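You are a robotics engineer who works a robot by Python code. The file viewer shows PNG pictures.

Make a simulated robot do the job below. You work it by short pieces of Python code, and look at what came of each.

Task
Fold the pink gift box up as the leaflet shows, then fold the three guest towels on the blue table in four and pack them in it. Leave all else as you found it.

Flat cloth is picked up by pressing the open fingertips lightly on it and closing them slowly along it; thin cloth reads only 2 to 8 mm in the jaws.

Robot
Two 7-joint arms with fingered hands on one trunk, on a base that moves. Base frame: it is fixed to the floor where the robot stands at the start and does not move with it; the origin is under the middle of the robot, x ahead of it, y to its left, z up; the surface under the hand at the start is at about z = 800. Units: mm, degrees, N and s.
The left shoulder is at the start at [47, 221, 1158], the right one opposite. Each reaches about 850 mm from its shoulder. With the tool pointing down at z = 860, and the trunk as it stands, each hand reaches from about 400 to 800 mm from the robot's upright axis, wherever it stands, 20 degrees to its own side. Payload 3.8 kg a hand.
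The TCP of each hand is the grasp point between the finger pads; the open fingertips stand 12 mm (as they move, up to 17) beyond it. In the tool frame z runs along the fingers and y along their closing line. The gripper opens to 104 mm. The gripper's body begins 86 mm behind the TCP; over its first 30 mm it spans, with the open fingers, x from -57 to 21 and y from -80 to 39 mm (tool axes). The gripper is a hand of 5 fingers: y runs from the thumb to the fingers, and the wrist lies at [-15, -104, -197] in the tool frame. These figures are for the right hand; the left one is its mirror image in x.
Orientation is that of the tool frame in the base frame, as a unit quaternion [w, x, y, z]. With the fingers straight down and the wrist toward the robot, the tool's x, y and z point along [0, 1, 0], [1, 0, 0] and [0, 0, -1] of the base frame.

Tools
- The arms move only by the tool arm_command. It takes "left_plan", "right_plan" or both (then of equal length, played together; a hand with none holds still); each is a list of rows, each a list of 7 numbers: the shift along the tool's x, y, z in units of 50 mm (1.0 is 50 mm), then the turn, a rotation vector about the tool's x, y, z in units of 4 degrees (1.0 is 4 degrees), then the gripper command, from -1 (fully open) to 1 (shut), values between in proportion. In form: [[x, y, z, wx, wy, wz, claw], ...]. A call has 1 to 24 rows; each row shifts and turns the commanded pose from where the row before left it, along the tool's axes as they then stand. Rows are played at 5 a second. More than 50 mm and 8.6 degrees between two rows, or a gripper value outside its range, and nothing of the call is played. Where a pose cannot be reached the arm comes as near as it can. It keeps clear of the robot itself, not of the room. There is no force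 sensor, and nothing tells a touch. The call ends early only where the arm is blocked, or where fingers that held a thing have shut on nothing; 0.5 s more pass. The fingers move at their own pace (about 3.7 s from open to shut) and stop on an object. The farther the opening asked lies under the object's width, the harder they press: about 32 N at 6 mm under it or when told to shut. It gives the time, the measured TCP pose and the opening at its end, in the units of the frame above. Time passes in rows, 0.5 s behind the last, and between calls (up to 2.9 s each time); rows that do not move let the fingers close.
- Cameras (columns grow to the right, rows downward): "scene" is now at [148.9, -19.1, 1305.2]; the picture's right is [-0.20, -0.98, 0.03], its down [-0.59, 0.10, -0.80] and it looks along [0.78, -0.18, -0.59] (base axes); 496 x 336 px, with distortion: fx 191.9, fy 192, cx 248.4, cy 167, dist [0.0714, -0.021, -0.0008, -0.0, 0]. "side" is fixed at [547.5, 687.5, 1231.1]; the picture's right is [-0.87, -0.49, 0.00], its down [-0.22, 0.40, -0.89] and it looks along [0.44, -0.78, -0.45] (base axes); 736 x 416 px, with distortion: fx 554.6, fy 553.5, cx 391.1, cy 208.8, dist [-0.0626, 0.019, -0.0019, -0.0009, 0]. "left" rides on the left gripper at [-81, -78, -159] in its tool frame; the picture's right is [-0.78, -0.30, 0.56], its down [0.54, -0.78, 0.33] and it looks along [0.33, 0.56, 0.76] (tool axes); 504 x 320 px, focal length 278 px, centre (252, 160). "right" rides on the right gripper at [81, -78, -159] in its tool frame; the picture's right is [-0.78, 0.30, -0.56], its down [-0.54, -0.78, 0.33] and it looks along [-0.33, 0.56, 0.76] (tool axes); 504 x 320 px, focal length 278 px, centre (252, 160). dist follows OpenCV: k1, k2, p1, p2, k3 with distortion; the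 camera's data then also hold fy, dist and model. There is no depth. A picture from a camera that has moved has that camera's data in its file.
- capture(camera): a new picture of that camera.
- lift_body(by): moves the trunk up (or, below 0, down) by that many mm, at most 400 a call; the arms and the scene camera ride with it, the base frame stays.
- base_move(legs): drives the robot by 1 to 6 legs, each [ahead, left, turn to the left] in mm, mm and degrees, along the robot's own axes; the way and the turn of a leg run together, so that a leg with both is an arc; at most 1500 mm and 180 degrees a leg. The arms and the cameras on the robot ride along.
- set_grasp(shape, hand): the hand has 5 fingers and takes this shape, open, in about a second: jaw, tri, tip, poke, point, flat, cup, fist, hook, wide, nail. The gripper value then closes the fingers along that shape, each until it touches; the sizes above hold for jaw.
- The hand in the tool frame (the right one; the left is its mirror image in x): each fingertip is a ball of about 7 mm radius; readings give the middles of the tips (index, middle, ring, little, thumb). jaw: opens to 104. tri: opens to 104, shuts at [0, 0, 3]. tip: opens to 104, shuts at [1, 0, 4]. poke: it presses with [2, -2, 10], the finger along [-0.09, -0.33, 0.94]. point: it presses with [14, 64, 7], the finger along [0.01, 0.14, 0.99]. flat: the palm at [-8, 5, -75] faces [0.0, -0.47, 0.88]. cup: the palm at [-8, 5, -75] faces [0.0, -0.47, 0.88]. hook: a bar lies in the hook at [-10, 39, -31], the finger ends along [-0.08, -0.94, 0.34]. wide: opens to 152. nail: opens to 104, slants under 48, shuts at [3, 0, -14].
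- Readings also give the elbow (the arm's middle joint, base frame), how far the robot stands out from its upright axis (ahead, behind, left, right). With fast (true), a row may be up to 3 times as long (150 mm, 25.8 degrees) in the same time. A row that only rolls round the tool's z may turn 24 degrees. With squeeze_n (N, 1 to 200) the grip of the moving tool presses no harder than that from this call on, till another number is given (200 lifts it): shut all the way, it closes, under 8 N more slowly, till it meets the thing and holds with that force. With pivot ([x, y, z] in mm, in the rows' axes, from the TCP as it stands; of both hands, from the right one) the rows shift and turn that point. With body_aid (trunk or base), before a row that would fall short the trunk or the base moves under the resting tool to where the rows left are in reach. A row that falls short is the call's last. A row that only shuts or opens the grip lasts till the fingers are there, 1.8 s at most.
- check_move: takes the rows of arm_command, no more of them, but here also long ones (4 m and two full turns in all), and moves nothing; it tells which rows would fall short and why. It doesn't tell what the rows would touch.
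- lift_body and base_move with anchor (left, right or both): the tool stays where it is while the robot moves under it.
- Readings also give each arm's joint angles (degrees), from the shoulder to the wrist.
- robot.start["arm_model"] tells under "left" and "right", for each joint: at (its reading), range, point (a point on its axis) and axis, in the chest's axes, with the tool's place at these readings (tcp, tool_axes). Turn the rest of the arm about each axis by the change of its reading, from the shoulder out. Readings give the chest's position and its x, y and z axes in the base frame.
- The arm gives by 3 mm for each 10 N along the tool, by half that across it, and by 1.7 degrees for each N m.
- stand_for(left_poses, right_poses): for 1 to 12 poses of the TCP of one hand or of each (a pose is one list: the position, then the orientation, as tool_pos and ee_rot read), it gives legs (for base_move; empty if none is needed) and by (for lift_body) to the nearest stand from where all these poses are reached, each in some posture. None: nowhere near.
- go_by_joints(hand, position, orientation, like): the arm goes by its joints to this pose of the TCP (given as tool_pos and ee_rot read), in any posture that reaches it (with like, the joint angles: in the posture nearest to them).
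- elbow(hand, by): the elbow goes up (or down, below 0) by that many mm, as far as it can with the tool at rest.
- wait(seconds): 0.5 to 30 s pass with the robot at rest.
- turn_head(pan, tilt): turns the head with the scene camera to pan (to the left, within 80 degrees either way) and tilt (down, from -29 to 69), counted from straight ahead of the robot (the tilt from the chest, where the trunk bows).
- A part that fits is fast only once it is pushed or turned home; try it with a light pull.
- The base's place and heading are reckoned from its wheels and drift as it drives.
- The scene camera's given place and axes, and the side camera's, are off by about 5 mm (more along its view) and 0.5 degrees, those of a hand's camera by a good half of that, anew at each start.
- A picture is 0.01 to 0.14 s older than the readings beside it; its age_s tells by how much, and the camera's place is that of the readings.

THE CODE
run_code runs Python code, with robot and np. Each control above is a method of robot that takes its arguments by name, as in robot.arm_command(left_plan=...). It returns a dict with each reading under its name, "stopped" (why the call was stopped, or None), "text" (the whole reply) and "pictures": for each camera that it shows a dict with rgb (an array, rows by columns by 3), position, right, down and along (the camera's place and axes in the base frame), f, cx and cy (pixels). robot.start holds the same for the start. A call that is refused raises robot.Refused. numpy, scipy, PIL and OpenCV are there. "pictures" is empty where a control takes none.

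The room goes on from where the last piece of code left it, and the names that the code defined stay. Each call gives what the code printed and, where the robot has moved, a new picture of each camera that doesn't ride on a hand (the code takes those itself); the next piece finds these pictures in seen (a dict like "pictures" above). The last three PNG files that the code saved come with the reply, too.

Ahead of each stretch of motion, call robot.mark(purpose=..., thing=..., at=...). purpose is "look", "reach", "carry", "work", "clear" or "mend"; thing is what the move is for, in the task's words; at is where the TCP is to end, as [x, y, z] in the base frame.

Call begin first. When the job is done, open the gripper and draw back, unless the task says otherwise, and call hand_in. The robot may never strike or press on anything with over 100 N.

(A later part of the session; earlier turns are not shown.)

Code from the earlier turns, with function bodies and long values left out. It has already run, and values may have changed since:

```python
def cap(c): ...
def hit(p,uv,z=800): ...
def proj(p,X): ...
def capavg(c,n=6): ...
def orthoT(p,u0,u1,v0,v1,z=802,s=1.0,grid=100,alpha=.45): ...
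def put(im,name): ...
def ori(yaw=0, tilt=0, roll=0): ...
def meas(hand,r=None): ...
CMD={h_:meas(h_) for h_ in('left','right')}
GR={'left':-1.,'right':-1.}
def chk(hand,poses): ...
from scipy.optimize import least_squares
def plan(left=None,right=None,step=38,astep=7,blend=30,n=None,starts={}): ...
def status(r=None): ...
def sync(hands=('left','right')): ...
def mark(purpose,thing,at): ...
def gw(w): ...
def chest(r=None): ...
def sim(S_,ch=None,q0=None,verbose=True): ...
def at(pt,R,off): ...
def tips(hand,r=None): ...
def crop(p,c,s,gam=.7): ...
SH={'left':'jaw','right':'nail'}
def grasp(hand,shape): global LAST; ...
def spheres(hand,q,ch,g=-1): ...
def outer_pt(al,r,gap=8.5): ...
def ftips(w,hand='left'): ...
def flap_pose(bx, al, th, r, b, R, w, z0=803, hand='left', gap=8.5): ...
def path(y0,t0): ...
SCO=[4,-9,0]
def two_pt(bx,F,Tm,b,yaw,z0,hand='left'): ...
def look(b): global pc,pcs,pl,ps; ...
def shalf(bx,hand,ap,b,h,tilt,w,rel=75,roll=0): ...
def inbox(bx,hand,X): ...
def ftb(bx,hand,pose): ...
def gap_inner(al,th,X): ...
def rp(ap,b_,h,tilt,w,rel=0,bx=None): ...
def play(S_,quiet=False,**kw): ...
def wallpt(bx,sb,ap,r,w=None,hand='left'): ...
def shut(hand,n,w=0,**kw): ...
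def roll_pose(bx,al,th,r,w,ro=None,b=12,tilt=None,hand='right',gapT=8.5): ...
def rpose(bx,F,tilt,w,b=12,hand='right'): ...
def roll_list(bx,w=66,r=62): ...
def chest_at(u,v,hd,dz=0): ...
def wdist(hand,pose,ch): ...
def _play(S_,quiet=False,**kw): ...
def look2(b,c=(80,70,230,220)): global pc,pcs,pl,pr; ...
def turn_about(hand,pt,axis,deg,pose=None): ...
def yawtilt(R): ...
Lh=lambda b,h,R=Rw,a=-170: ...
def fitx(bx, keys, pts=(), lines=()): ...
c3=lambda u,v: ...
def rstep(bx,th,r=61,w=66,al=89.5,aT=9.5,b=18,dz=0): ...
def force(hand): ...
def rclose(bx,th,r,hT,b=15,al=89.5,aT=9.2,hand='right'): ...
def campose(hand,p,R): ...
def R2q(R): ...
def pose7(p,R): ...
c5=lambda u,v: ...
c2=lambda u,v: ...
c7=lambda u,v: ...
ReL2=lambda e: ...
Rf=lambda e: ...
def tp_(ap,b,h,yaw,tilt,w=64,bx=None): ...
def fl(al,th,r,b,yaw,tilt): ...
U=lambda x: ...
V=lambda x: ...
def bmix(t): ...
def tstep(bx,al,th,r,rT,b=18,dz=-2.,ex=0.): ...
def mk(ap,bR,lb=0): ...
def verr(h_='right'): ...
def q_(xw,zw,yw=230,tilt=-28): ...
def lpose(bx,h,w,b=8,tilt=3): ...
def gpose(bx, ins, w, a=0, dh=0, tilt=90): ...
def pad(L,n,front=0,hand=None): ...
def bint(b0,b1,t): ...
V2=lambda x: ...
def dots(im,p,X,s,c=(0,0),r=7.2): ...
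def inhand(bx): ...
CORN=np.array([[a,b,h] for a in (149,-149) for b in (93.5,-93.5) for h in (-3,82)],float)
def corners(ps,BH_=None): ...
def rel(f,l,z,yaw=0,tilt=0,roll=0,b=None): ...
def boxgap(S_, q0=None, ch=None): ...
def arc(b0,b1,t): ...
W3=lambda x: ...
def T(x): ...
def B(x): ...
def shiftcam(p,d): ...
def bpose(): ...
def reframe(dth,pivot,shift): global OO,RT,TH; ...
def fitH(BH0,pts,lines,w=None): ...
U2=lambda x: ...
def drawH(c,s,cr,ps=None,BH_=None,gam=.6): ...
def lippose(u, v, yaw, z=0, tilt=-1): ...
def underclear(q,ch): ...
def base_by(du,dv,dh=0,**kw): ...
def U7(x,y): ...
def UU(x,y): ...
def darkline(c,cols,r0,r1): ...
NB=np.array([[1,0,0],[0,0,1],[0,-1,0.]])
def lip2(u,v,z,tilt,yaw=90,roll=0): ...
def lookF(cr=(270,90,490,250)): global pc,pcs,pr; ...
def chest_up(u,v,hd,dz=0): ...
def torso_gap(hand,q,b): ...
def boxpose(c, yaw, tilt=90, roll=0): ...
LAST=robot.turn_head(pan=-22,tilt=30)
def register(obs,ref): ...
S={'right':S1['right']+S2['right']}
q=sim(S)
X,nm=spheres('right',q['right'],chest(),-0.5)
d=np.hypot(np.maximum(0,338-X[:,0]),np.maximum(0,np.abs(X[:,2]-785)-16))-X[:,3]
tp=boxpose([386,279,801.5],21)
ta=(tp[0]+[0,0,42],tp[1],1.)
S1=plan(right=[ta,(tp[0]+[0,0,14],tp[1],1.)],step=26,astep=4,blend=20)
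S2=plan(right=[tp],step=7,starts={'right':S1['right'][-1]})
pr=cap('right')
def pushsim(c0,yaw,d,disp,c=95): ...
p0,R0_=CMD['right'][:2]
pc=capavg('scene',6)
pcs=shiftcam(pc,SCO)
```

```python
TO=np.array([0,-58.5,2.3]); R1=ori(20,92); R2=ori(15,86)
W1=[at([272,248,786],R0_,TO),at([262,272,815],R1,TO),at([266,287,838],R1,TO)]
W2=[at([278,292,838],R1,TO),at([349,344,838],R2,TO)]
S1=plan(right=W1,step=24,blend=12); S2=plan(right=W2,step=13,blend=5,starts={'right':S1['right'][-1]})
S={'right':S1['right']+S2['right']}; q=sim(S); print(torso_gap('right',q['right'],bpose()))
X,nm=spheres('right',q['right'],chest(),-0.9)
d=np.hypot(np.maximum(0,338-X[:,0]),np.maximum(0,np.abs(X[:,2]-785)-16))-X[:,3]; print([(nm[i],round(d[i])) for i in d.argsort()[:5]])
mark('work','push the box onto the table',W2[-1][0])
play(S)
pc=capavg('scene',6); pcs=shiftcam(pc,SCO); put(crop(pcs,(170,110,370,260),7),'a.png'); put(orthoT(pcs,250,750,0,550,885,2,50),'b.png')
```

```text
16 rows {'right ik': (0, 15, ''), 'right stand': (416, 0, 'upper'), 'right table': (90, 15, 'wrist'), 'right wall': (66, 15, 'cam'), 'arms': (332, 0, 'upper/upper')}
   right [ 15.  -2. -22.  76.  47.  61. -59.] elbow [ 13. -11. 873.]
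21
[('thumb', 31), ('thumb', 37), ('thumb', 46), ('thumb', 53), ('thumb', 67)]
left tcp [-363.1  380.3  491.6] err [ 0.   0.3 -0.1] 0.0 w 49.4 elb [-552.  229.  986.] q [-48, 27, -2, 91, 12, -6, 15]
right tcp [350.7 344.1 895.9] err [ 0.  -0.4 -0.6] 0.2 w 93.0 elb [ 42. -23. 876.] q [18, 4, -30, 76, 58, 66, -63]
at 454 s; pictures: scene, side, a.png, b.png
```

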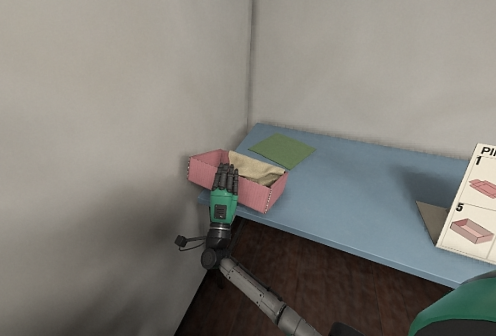

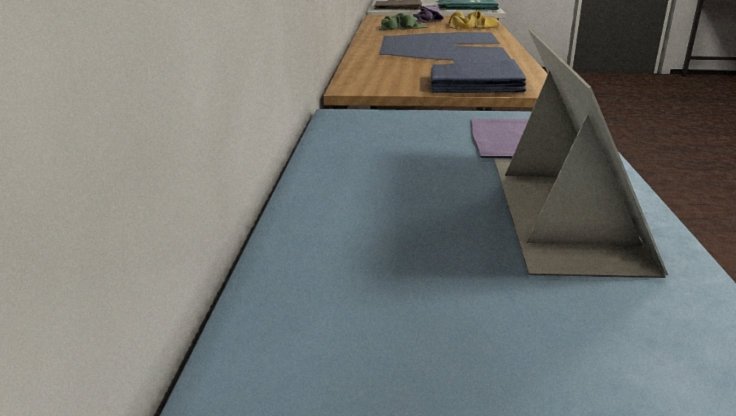

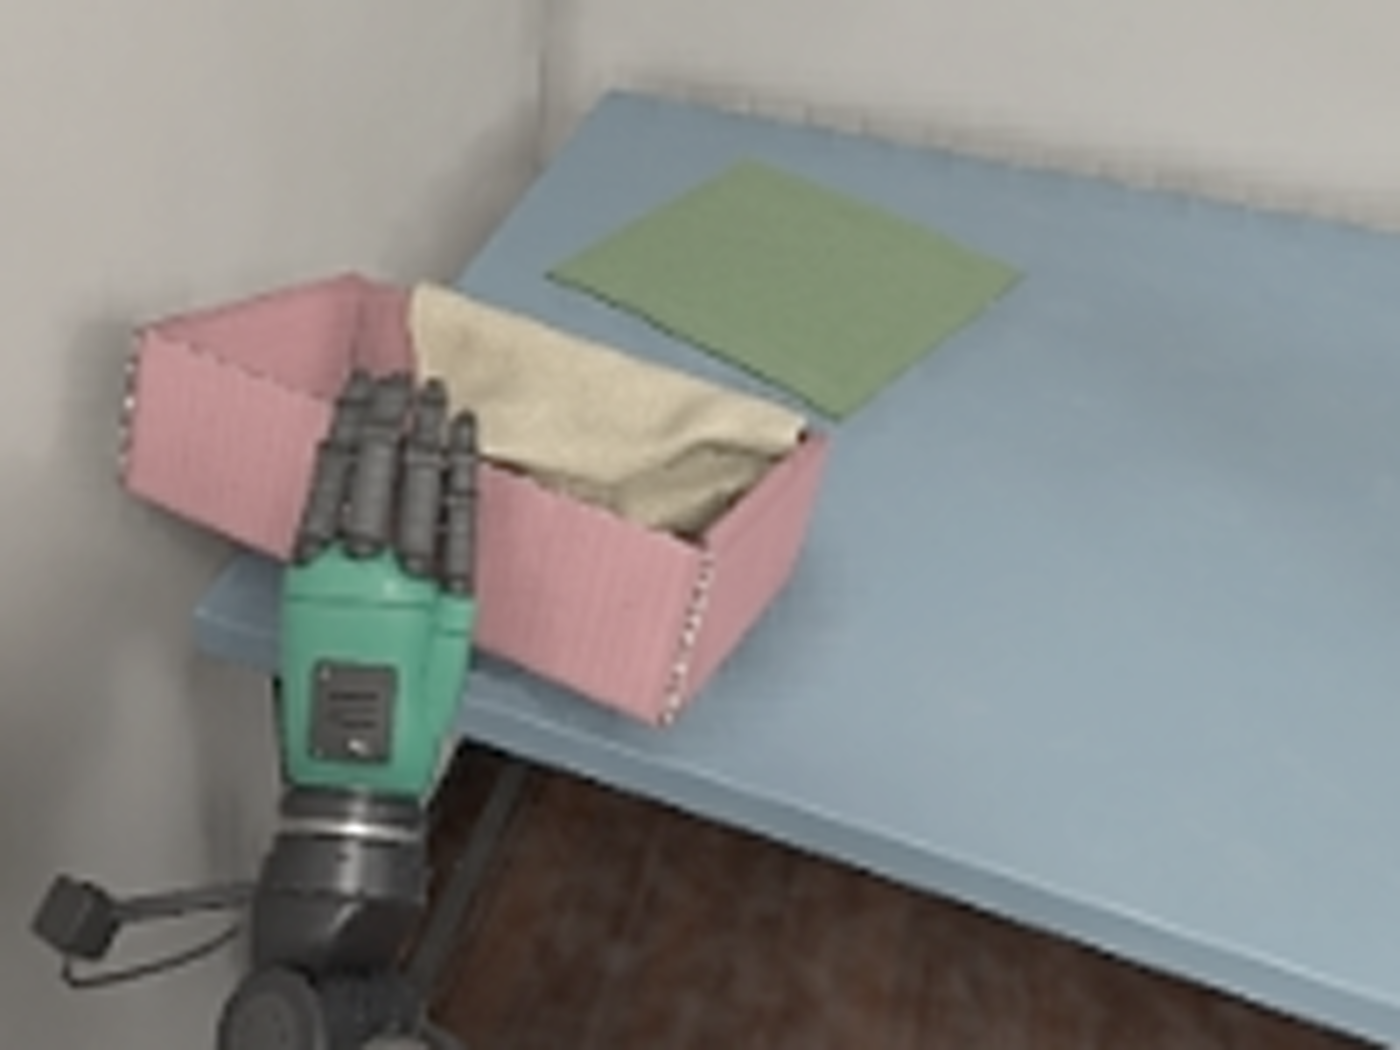

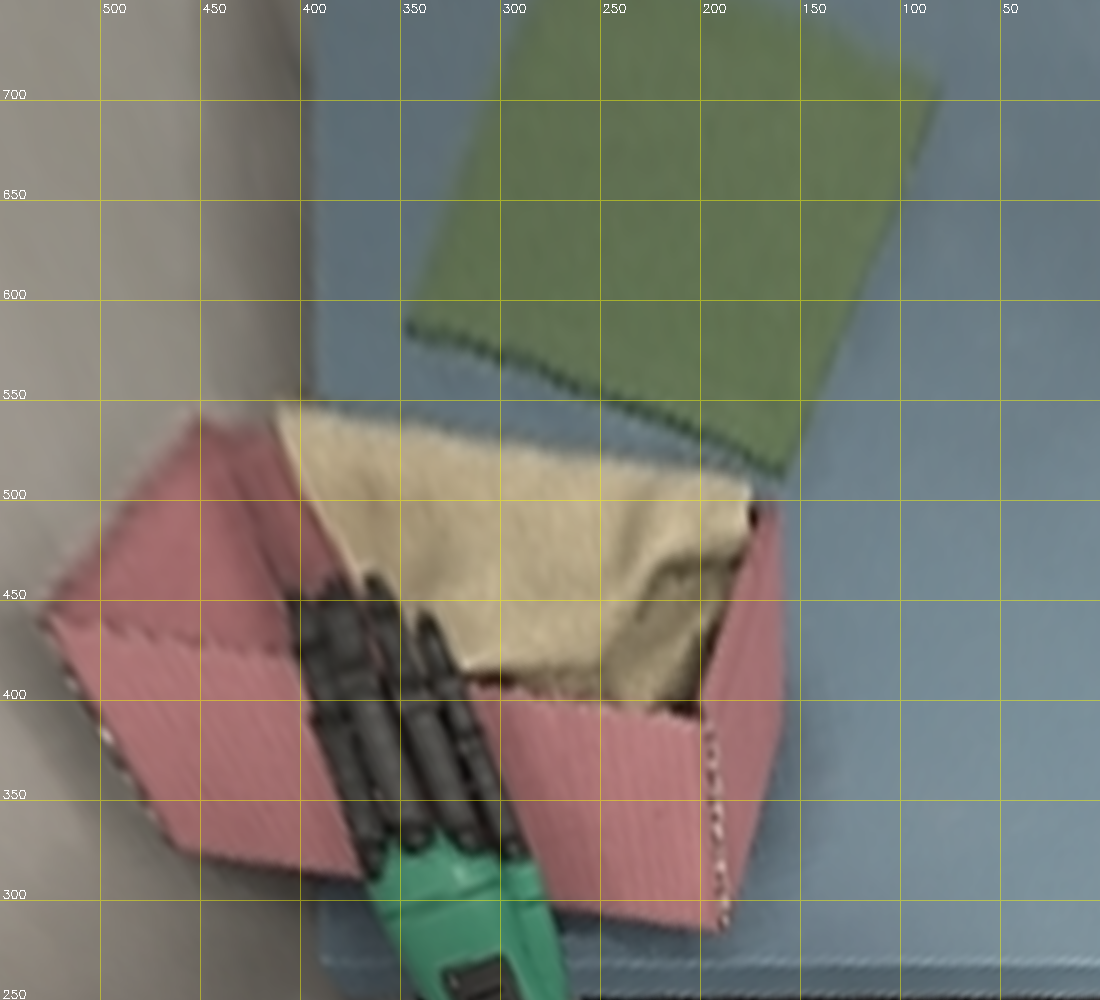

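```python
pr=cap('right'); put(crop(pr,(0,0,504,320),2,.7),'b.png'); print(tips('right'),LAST['right_fingertips'])
cr=(170,110,370,260)
obs={3:(352,270),1:(140,328),0:(122,484),5:(710,545),4:(667,727),7:(832,432),6:(797,583)}
def fitbox(c,obs,f,x0):
    def W(x): return x[:3]+CORN@(ori(x[3],90+x[4],x[5])@NB).T
    s=least_squares(lambda x:np.concatenate([proj(c,B(W(x)[i]))-f(*uv) for i,uv in obs.items()]),x0); print(s.x.round(1),s.fun.round(1)); print(W(s.x).round()); return s.x
x=fitbox(pcs,obs,U7,np.array([440,300,810,0,-10,0.]))
```

```text
[[355.4 351.7 951.6]
 [361.6 335.7 952.6]
 [363.  319.2 952.7]
 [348.8 298.1 952.9]
 [349.7 345.6 842.5]] [[6.3, 56.0, 2.4], [-10.8, 57.2, 4.2], [-27.1, 57.1, 1.3], [-43.8, 55.9, -17.8], [1.6, -53.3, 3.2]]
[ 4.162e+02  3.238e+02  8.316e+02 -8.700e+00 -1.910e+01 -5.000e-01] [ 1.   0.4 -0.5 -0.4 -0.2  0.4  0.4  0.1 -0.2 -0.   0.2  0.2 -0.7 -0.7]
[[351. 485. 858.]
 [378. 481. 938.]
 [525. 457. 797.]
 [553. 454. 877.]
 [305. 190. 861.]
 [333. 187. 941.]
 [480. 163. 800.]
 [508. 159. 880.]]
at 454 s; pictures: b.png
```

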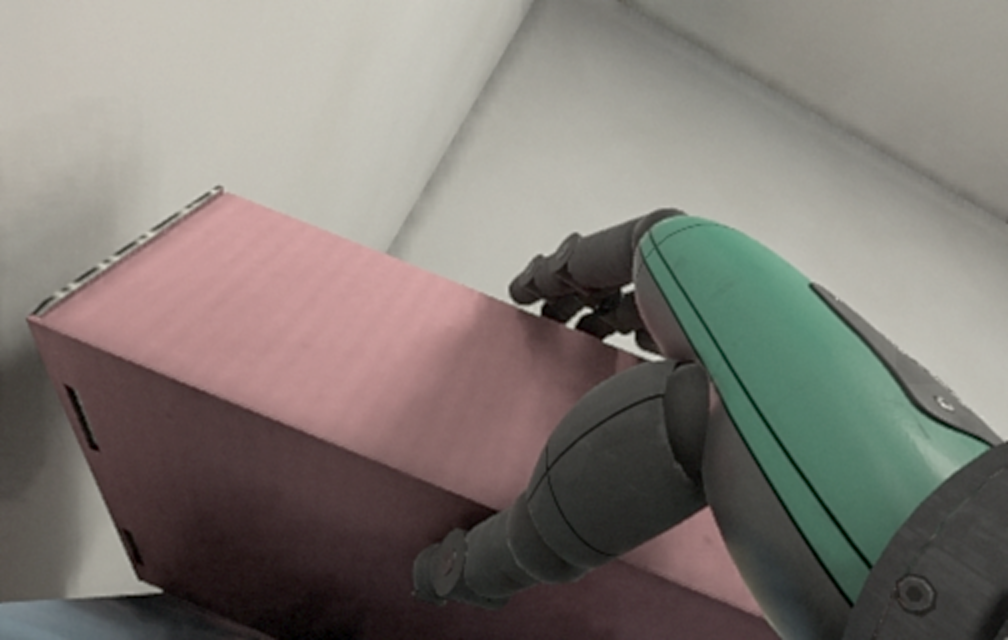

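```python
p,R=meas('right'); Rb=ori(x[3],90+x[4],x[5])@NB
BHg=((x[:3]-p)@R,R.T@Rb)
pts=[(pr,CORN[1],UU(220,185)),(pr,CORN[0],UU(27,318)),(pr,CORN[2],UU(138,583))]
lines=[(pr,CORN[0],CORN[4],[UU(300,428),UU(490,508),UU(740,608)]),(pr,CORN[1],CORN[5],[UU(400,258),UU(600,342)]),(pr,CORN[2],CORN[6],[UU(270,637)])]
BH=fitH(BHg,pts,lines); print(corners(meas('right')).round())
ft=np.array(LAST['right_fingertips']); print('tips in box frame',((ft-BH[0])@BH[1]).round(1))
put(drawH(pr,3,(0,60,400,320),gam=.5),'a.png')
pr6=capavg('right',6); put(crop(pr6,(180,220,320,320),9,.45),'b.png')
```

```text
[-2.3  4.5 -6.3 -0.3 -0.2  0.1] res [ 0.8  1.2 -0.3 -0.  -0.6 -0.6 -0.6  0.6 -0.2 -0.4  1.3  0.1]
[[346. 481. 863.]
 [373. 477. 943.]
 [521. 453. 803.]
 [548. 450. 883.]
 [300. 187. 865.]
 [327. 183. 945.]
 [474. 159. 804.]
 [502. 155. 885.]]
tips in box frame [[ 22.   93.9  89.7]
 [  7.1  86.1  93.4]
 [ -9.   82.3  94.6]
 [-32.   92.5  91.2]
 [ 15.7  63.2 -15.1]]
at 454 s; pictures: a.png, b.png
```

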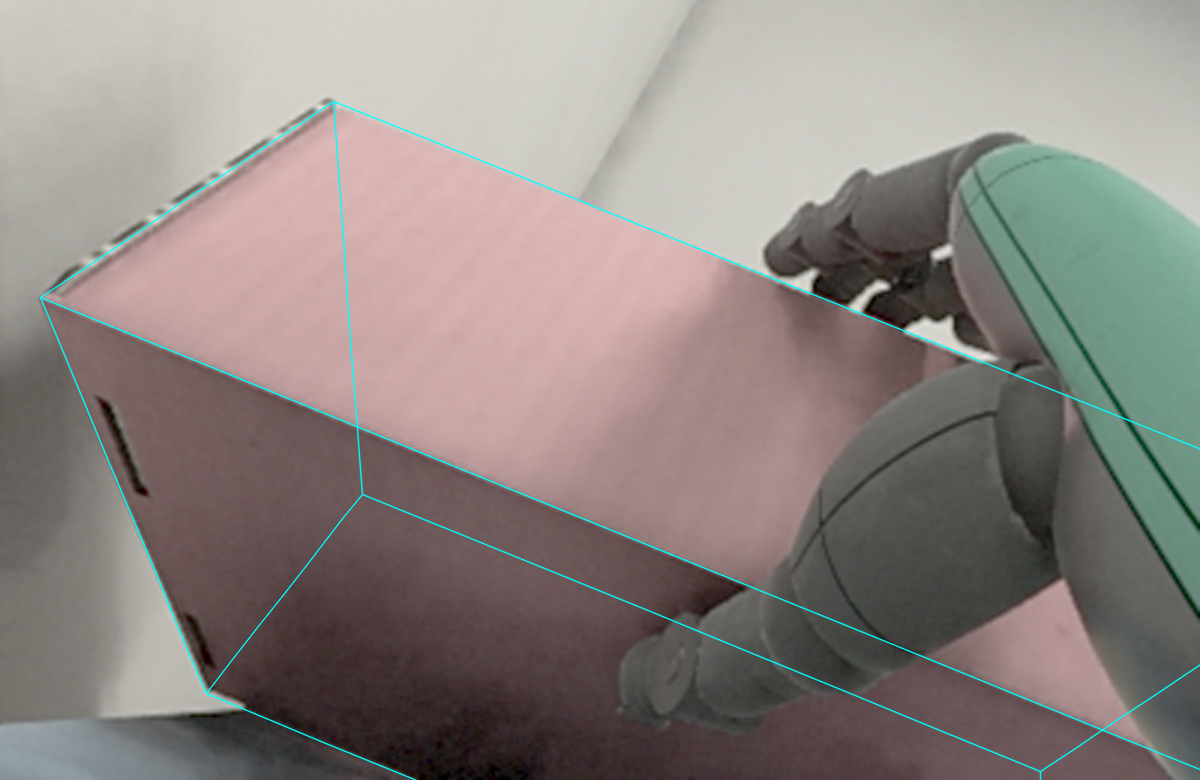

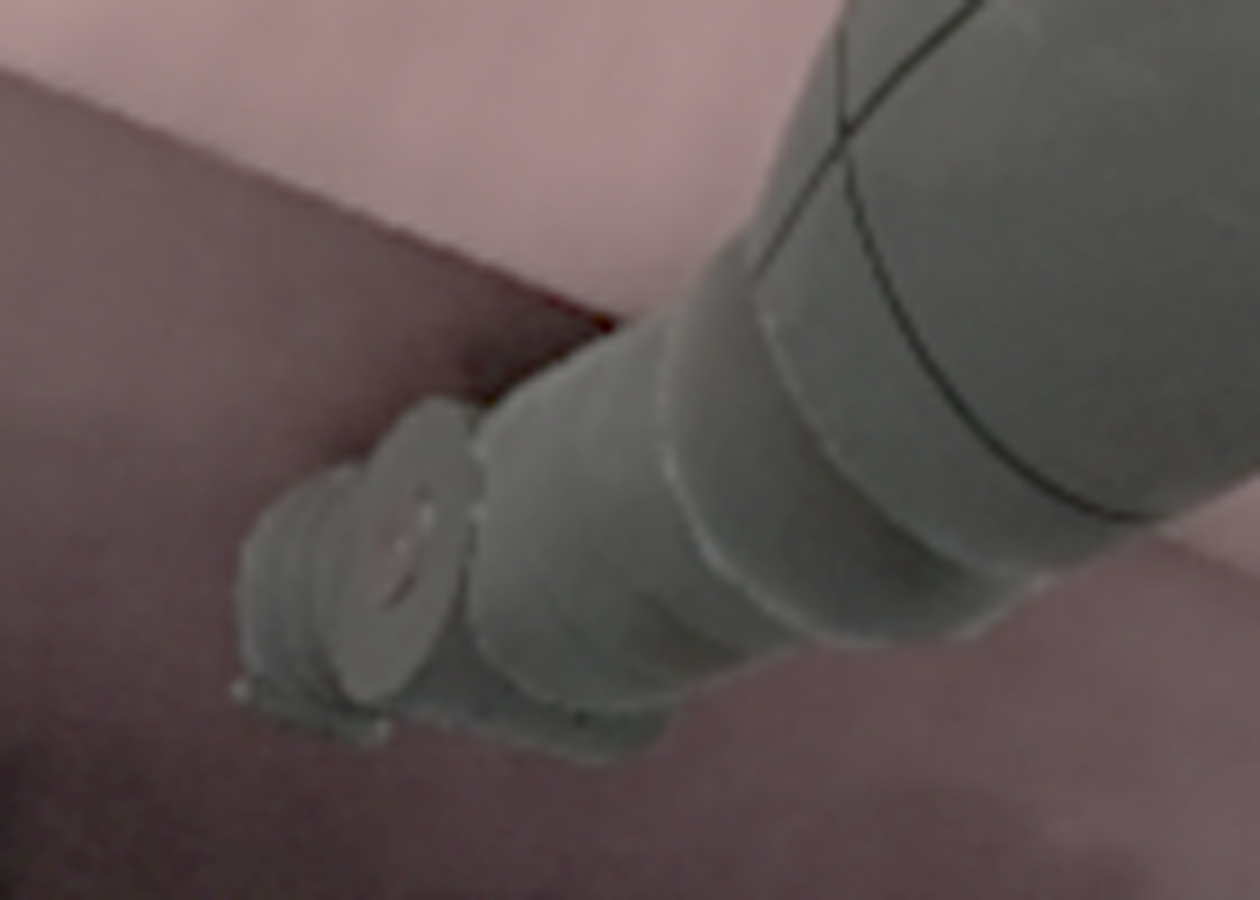

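```python
cp=BH[0]+BH[1]@np.array([22,93.5,-3.]); print('contact in tool',cp.round(1),'now',(p+R@cp).round(1))
R3=ori(21,97); tg=at([298,312,799],R3,cp); th_=tg[0]+R3@ft[4]; print('thumb',th_.round(1),'index',(tg[0]+R3@ft[0]).round(1),tg[0].round(1))
mid=at([304,328,828],ori(18,92),cp); print((mid[0]+mid[1]@ft[4]).round(1))
S=plan(right=[mid,tg],step=11,astep=3,blend=10); q=sim(S)
print([ (ps[0]+ps[1]@ft[4]).round().tolist() for ps in S['right']])
```

```text
contact in tool [ 17.6 -33.6 -18.4] now [326.2 355.8 863.7]
thumb [326.  305.6 782.1] index [311.1 305.  890.5] [317.5 300.7 834.6]
[330.1 319.7 809.1]
9 rows {'right ik': (0, 8, ''), 'right stand': (406, 7, 'upper'), 'right table': (86, 8, 'knuck'), 'right wall': (71, 0, 'cam'), 'arms': (332, 0, 'upper/upper')}
   right [ 17.   9. -37.  61.  48.  83. -44.] elbow [ 52. -44. 876.]
[[347.0, 343.0, 839.0], [343.0, 337.0, 832.0], [339.0, 332.0, 825.0], [335.0, 326.0, 818.0], [331.0, 321.0, 810.0], [329.0, 316.0, 802.0], [328.0, 311.0, 793.0], [327.0, 308.0, 786.0], [326.0, 306.0, 782.0]]
at 454 s; pictures: none, as the robot has not moved
```

```python
mark('mend','box: set it flat on the table again',tg[0])
play(S)
grasp('right','wide'); print(LAST['stopped'],LAST['right_fingertips'],LAST['right_width']); print(tips('right'))
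pc=capavg('scene',6); pcs=shiftcam(pc,SCO); put(crop(pcs,cr,7),'a.png'); pr=cap('right'); put(crop(pr,(0,0,504,320),2,.6),'b.png')
```

```text
NOTE ["right joints allow a turn about the tool's z of: [60.0, -70.0]", 'stopped in row 2 (right hand): the held thing left the tool; the commanded pose is now the measured one']
STOPPED stopped in row 2 (right hand): the held thing left the tool; the commanded pose is now the measured one
left tcp [-363.1  380.3  491.6] err [ 0.   0.3 -0.1] 0.0 w 49.4 elb [-552.  229.  986.] q [-48, 28, -2, 91, 12, -6, 15]
right tcp [343.9 335.7 886.2] err [26.4 35.  51.6] 10.6 w 89.4 elb [ 42. -31. 875.] q [17, 6, -31, 74, 56, 68, -60]
Traceback (most recent call last):
  File "code245", line 3, in <module>
    play(S)
    ~~~~^^^
  File "code109", line 4, in play
    if not ok: raise RuntimeError('stopped')
               ^^^^^^^^^^^^^^^^^^^^^^^^^^^^^
RuntimeError: stopped
at 454 s; pictures: scene, side
```

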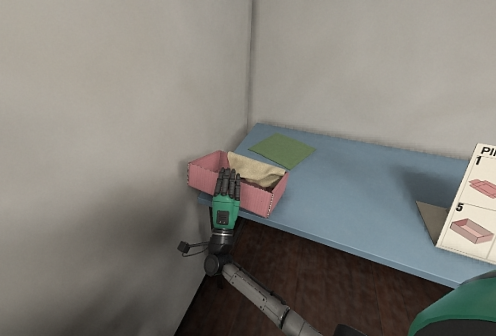

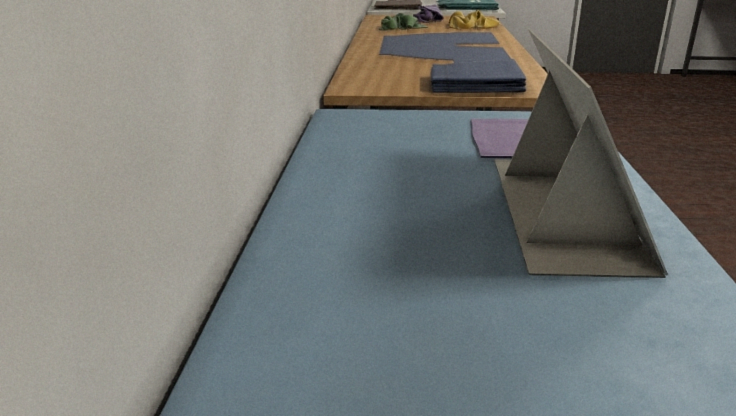

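```python
print(GR,SH,[round(s[2],2) for s in S['right']],gw(99)); print(LAST['right_fingertips'],LAST['text'][:1500])
pc=capavg('scene',6); pcs=shiftcam(pc,SCO); put(crop(pcs,cr,7),'a.png'); pr=cap('right'); put(drawH(pr,2,(0,0,504,320),gam=.6),'b.png')
```

```text
{'left': np.float64(0.038461538461538436), 'right': np.float64(-0.9038461538461537)} {'left': 'jaw', 'right': 'jaw'} [np.float64(-0.9), np.float64(-0.9), np.float64(-0.9), np.float64(-0.9), np.float64(-0.9), np.float64(-0.9), np.float64(-0.9), np.float64(-0.9), np.float64(-0.9)] -0.9038461538461537
[[6.3, 56.0, 2.4], [-10.8, 57.2, 4.2], [-27.1, 57.1, 1.3], [-43.8, 55.9, -17.8], [0.3, -54.5, 1.4]] clock: 454.3
left_tool_pos: [-462.9, 197.3, 491.6]
left_ee_rot: [-0.013, 0.187, 0.98, -0.071]
left_width: 49.4
left_shape: jaw
left_fingertips: [[-6.1, 32.1, 4.3], [11.8, 30.9, 3.3], [28.0, 33.4, -0.3], [43.1, 34.0, -12.0], [-0.1, -33.0, 3.8]]
left_joint angles: [-47.8, 27.5, -1.6, 91.1, 12.3, -6.5, 15.0]
left_elbow: [-563.1, -23.1, 986.1]
right_tool_pos: [187.5, 478.1, 886.2]
right_ee_rot: [0.277, 0.289, 0.661, 0.635]
right_width: 89.4
right_shape: jaw
right_fingertips: [[6.3, 56.0, 2.4], [-10.8, 57.2, 4.2], [-27.1, 57.1, 1.3], [-43.8, 55.9, -17.8], [0.3, -54.5, 1.4]]
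right_joint angles: [17.2, 5.7, -31.3, 74.5, 56.3, 68.2, -59.8]
right_elbow: [84.8, 14.9, 874.7]
right joints allow a turn about the tool's z of: [60.0, -70.0]
trunk travel left (down, up): [-236.0, 221.0]
robot x, y, heading: [-175.7, -12.3, 68.6]
stands out: [610.0, 330.0, 420.0, 350.0]
chest position: [-175.9, -6.7, 1163.2]
chest axes: [[0.3607, 0.9238, -0.1284], [-0.9315, 0.3637, 0.0001], [0.0468, 0.1196, 0.9917]]
head pan, tilt: [-22.0, 30.0]
stopped in row 2 (right hand): the held thing left the tool; the commanded pose is now the measured one
at 457 s; pictures: a.png, b.png
```

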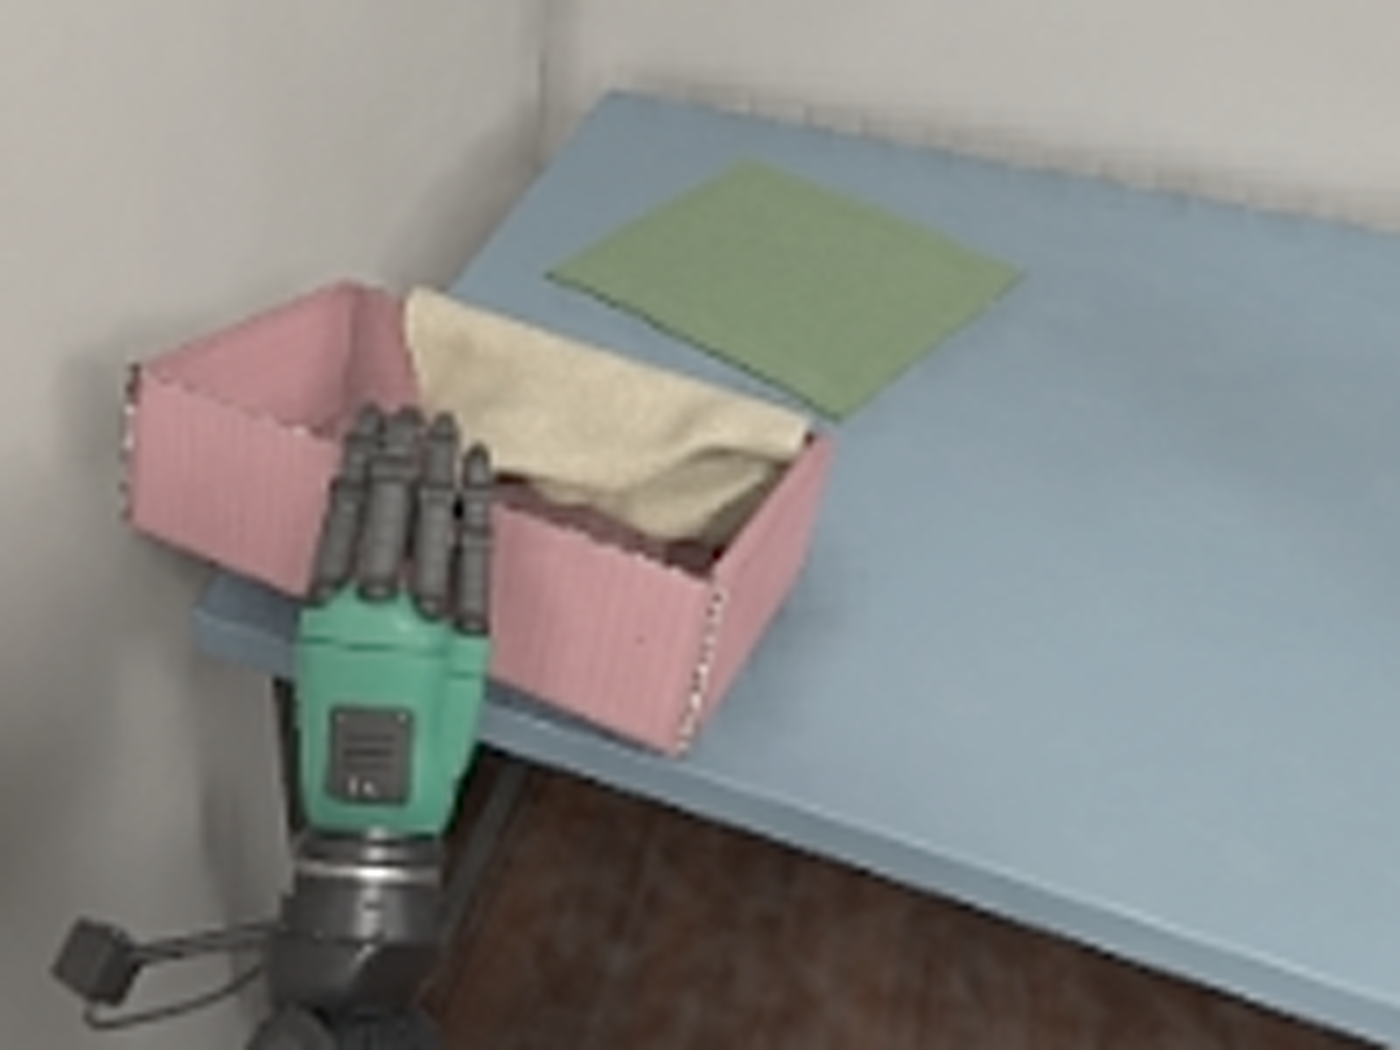

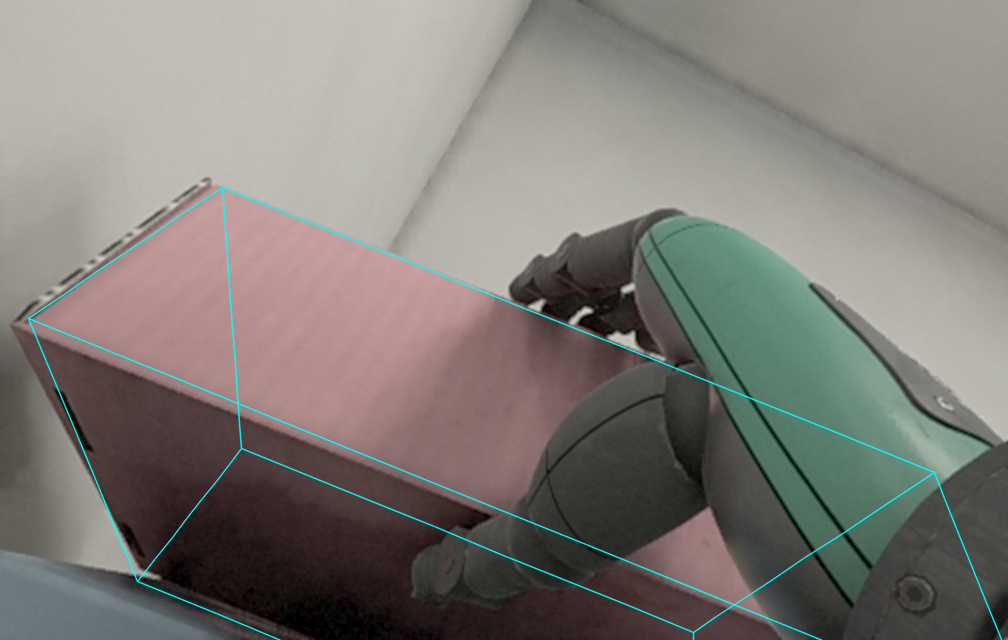

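```python
S=plan(right=[mid,tg],step=11,astep=3,blend=10)
ok=_play(S)
if ok:
    grasp('right','wide'); print(LAST['stopped'],LAST['right_fingertips'],LAST['right_width'])
print(tips('right'))
pc=capavg('scene',6); pcs=shiftcam(pc,SCO); put(crop(pcs,cr,7),'a.png'); pr=cap('right'); put(crop(pr,(0,0,504,320),2,.6),'b.png')
```

```text
left tcp [-364.4  380.   490.9] err [-1.3 -0.3 -0.7] 0.2 w 49.4 elb [-552.  229.  986.] q [-48, 27, -2, 91, 12, -6, 15]
right tcp [313.2 303.5 842.6] err [-4.3  2.8  8. ] 0.6 w 90.7 elb [ 50. -43. 875.] q [17, 9, -36, 62, 47, 83, -44]
None [[6.1, 82.8, -14.4], [-12.1, 82.2, -11.7], [-27.7, 80.4, -14.0], [-44.1, 73.4, -32.9], [0.0, -82.8, -14.1]] 150.7
[[292.9 298.  915.8]
 [302.  282.  915.5]
 [305.7 266.6 913.4]
 [294.8 244.9 904.1]
 [313.8 299.8 751.4]]
at 462 s; pictures: scene, side, a.png, b.png
```

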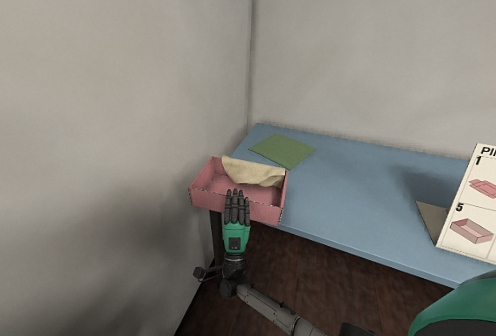

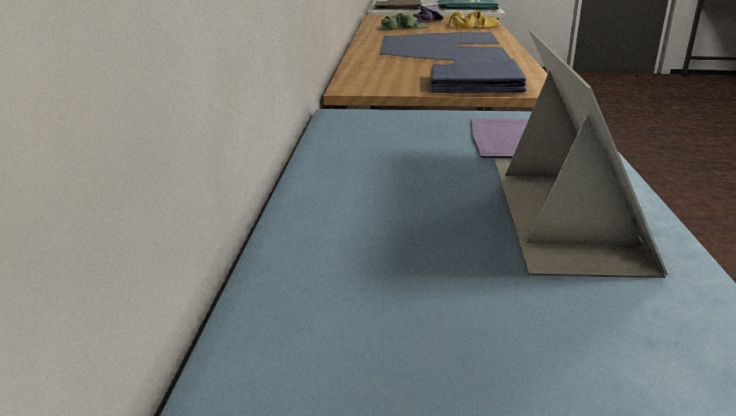

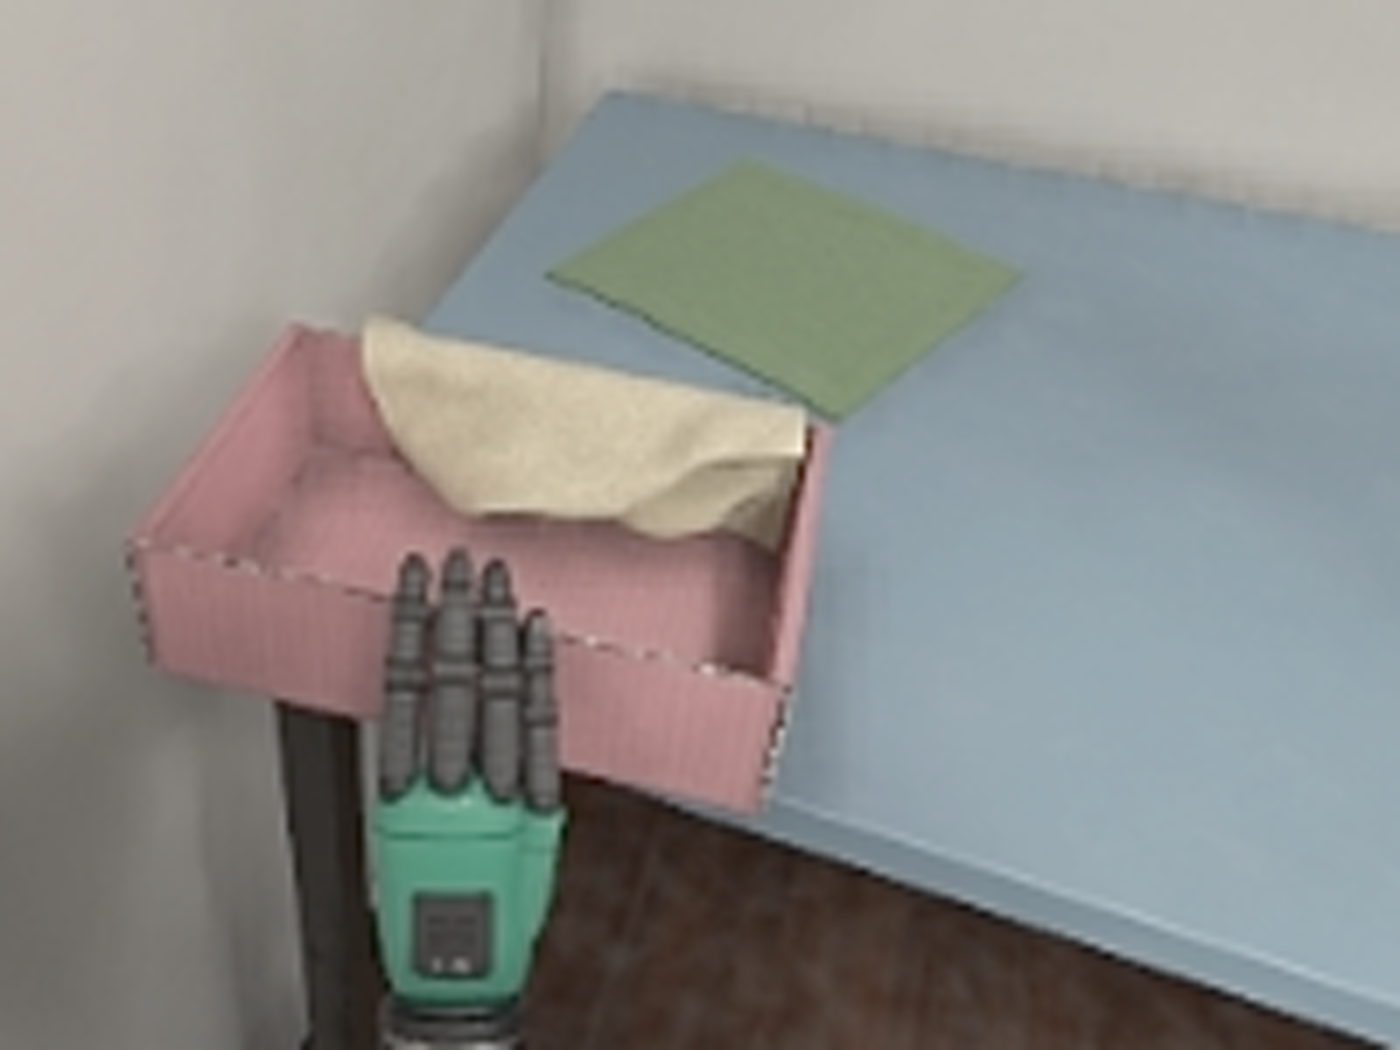

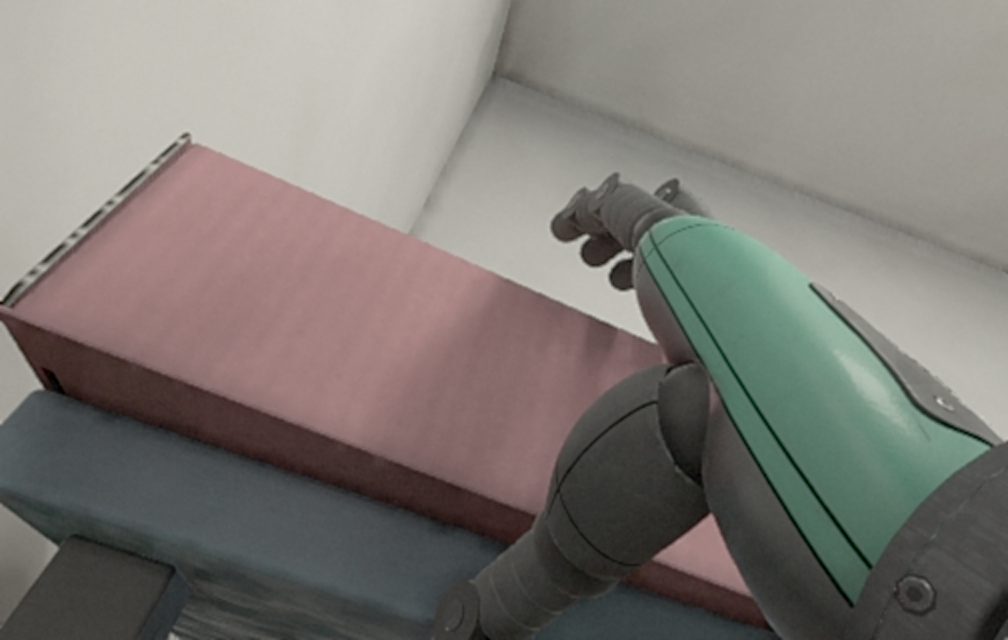

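```python
sync(); status()
obs={3:(294,324),1:(132,542),0:(155,660),5:(792,683),4:(760,812),7:(835,428)}
x=fitbox(pcs,obs,U7,np.array([400,300,804,0,0,0.]))
p,R=meas('right'); Rb=ori(x[3],90+x[4],x[5])@NB; BHg=((x[:3]-p)@R,R.T@Rb)
pts=[(pr,CORN[1],UU(186,133)),(pr,CORN[0],UU(-3,305))]
lines=[(pr,CORN[0],CORN[4],[UU(250,408),UU(530,516),UU(740,598)]),(pr,CORN[1],CORN[5],[UU(400,232),UU(640,340)]),(pr,CORN[0],CORN[2],[UU(45,388)])]
BHx=fitH(BHg,pts,lines); print(corners(meas('right'),BHx).round())
print('table edge in right cam',T(hit(pr,[UU(40,392),UU(500,540),UU(750,628)],801)).round())
```

```text
left tcp [-363.1  380.1  491.6] err [0. 0. 0.] 0.0 w 49.4 elb [-552.  229.  986.] q [-48, 28, -2, 91, 12, -7, 15]
right tcp [317.7 301.1 835.3] err [0. 0. 0.] 0.0 w 150.7 elb [ 50. -43. 875.] q [17, 9, -36, 61, 48, 83, -44]
[ 4.083e+02  3.027e+02  7.979e+02  5.400e+00 -5.000e-01  2.000e-01] [ 0.6 -0.3  0.1 -0.8 -0.   0.9 -0.1  0.3  0.2  0.3 -0.8 -0.5]
[[301. 442. 796.]
 [302. 442. 881.]
 [487. 460. 795.]
 [488. 460. 880.]
 [329. 145. 795.]
 [330. 145. 880.]
 [515. 163. 793.]
 [516. 163. 878.]]
[ 1.8 13.1 -2.9 -1.5  0.5 -0.7] res [ 0.3  0.2 -0.6  0.5  0.9  0.1 -0.1  0.3 -0.5  0.3]
[[296. 442. 806.]
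 [294. 442. 891.]
 [482. 460. 809.]
 [480. 460. 894.]
 [326. 145. 806.]
 [324. 145. 891.]
 [512. 164. 810.]
 [510. 164. 895.]]
table edge in right cam [[333. 440. 801.]
 [325. 290. 801.]
 [327. 202. 801.]]
at 462 s; pictures: none, as the robot has not moved
```

```python
TO=np.array([0,-82.8,-14.1]); R1=ori(19,92); R2=ori(16,88); R0_=CMD['right'][1]
W1=[at([268,296,752],R0_,TO),at([266,322,800],R1,TO),at([274,336,840],R2,TO)]
W2=[at([298,339,840],R2,TO),at([345,339,840],R2,TO)]
S1=plan(right=W1,step=26,blend=12); S2=plan(right=W2,step=13,blend=5,starts={'right':S1['right'][-1]})
print([(ps[0]+ps[1]@TO).round().tolist() for ps in S1['right']])
S={'right':S1['right']+S2['right']}; q=sim(S); print(torso_gap('right',q['right'],bpose()))
mark('work','push the box fully onto the table',W2[-1][0])
play(S)
pc=capavg('scene',6); pcs=shiftcam(pc,SCO); put(crop(pcs,cr,7),'a.png'); pr=cap('right'); put(crop(pr,(0,0,504,320),2,.6),'b.png')
```

```text
[[300.0, 299.0, 752.0], [276.0, 297.0, 752.0], [267.0, 306.0, 770.0], [266.0, 317.0, 791.0], [268.0, 326.0, 812.0], [272.0, 333.0, 830.0], [274.0, 336.0, 840.0]]
14 rows {'right ik': (0, 13, ''), 'right stand': (411, 0, 'upper'), 'right table': (91, 13, 'wrist'), 'right wall': (70, 13, 'cam'), 'arms': (332, 0, 'upper/upper')}
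   right [ 19.   6. -28.  79.  57.  63. -63.] elbow [ 47. -26. 877.]
55
left tcp [-363.4  380.1  491.5] err [-0.2  0.  -0.1] 0.0 w 49.4 elb [-552.  229.  986.] q [-48, 27, -2, 91, 12, -6, 15]
right tcp [360.5 343.9 921.3] err [-0.8  0.2 -1. ] 0.1 w 151.8 elb [ 68. -33. 882.] q [21, 10, -35, 78, 64, 67, -65]
at 465 s; pictures: scene, side, a.png, b.png
```

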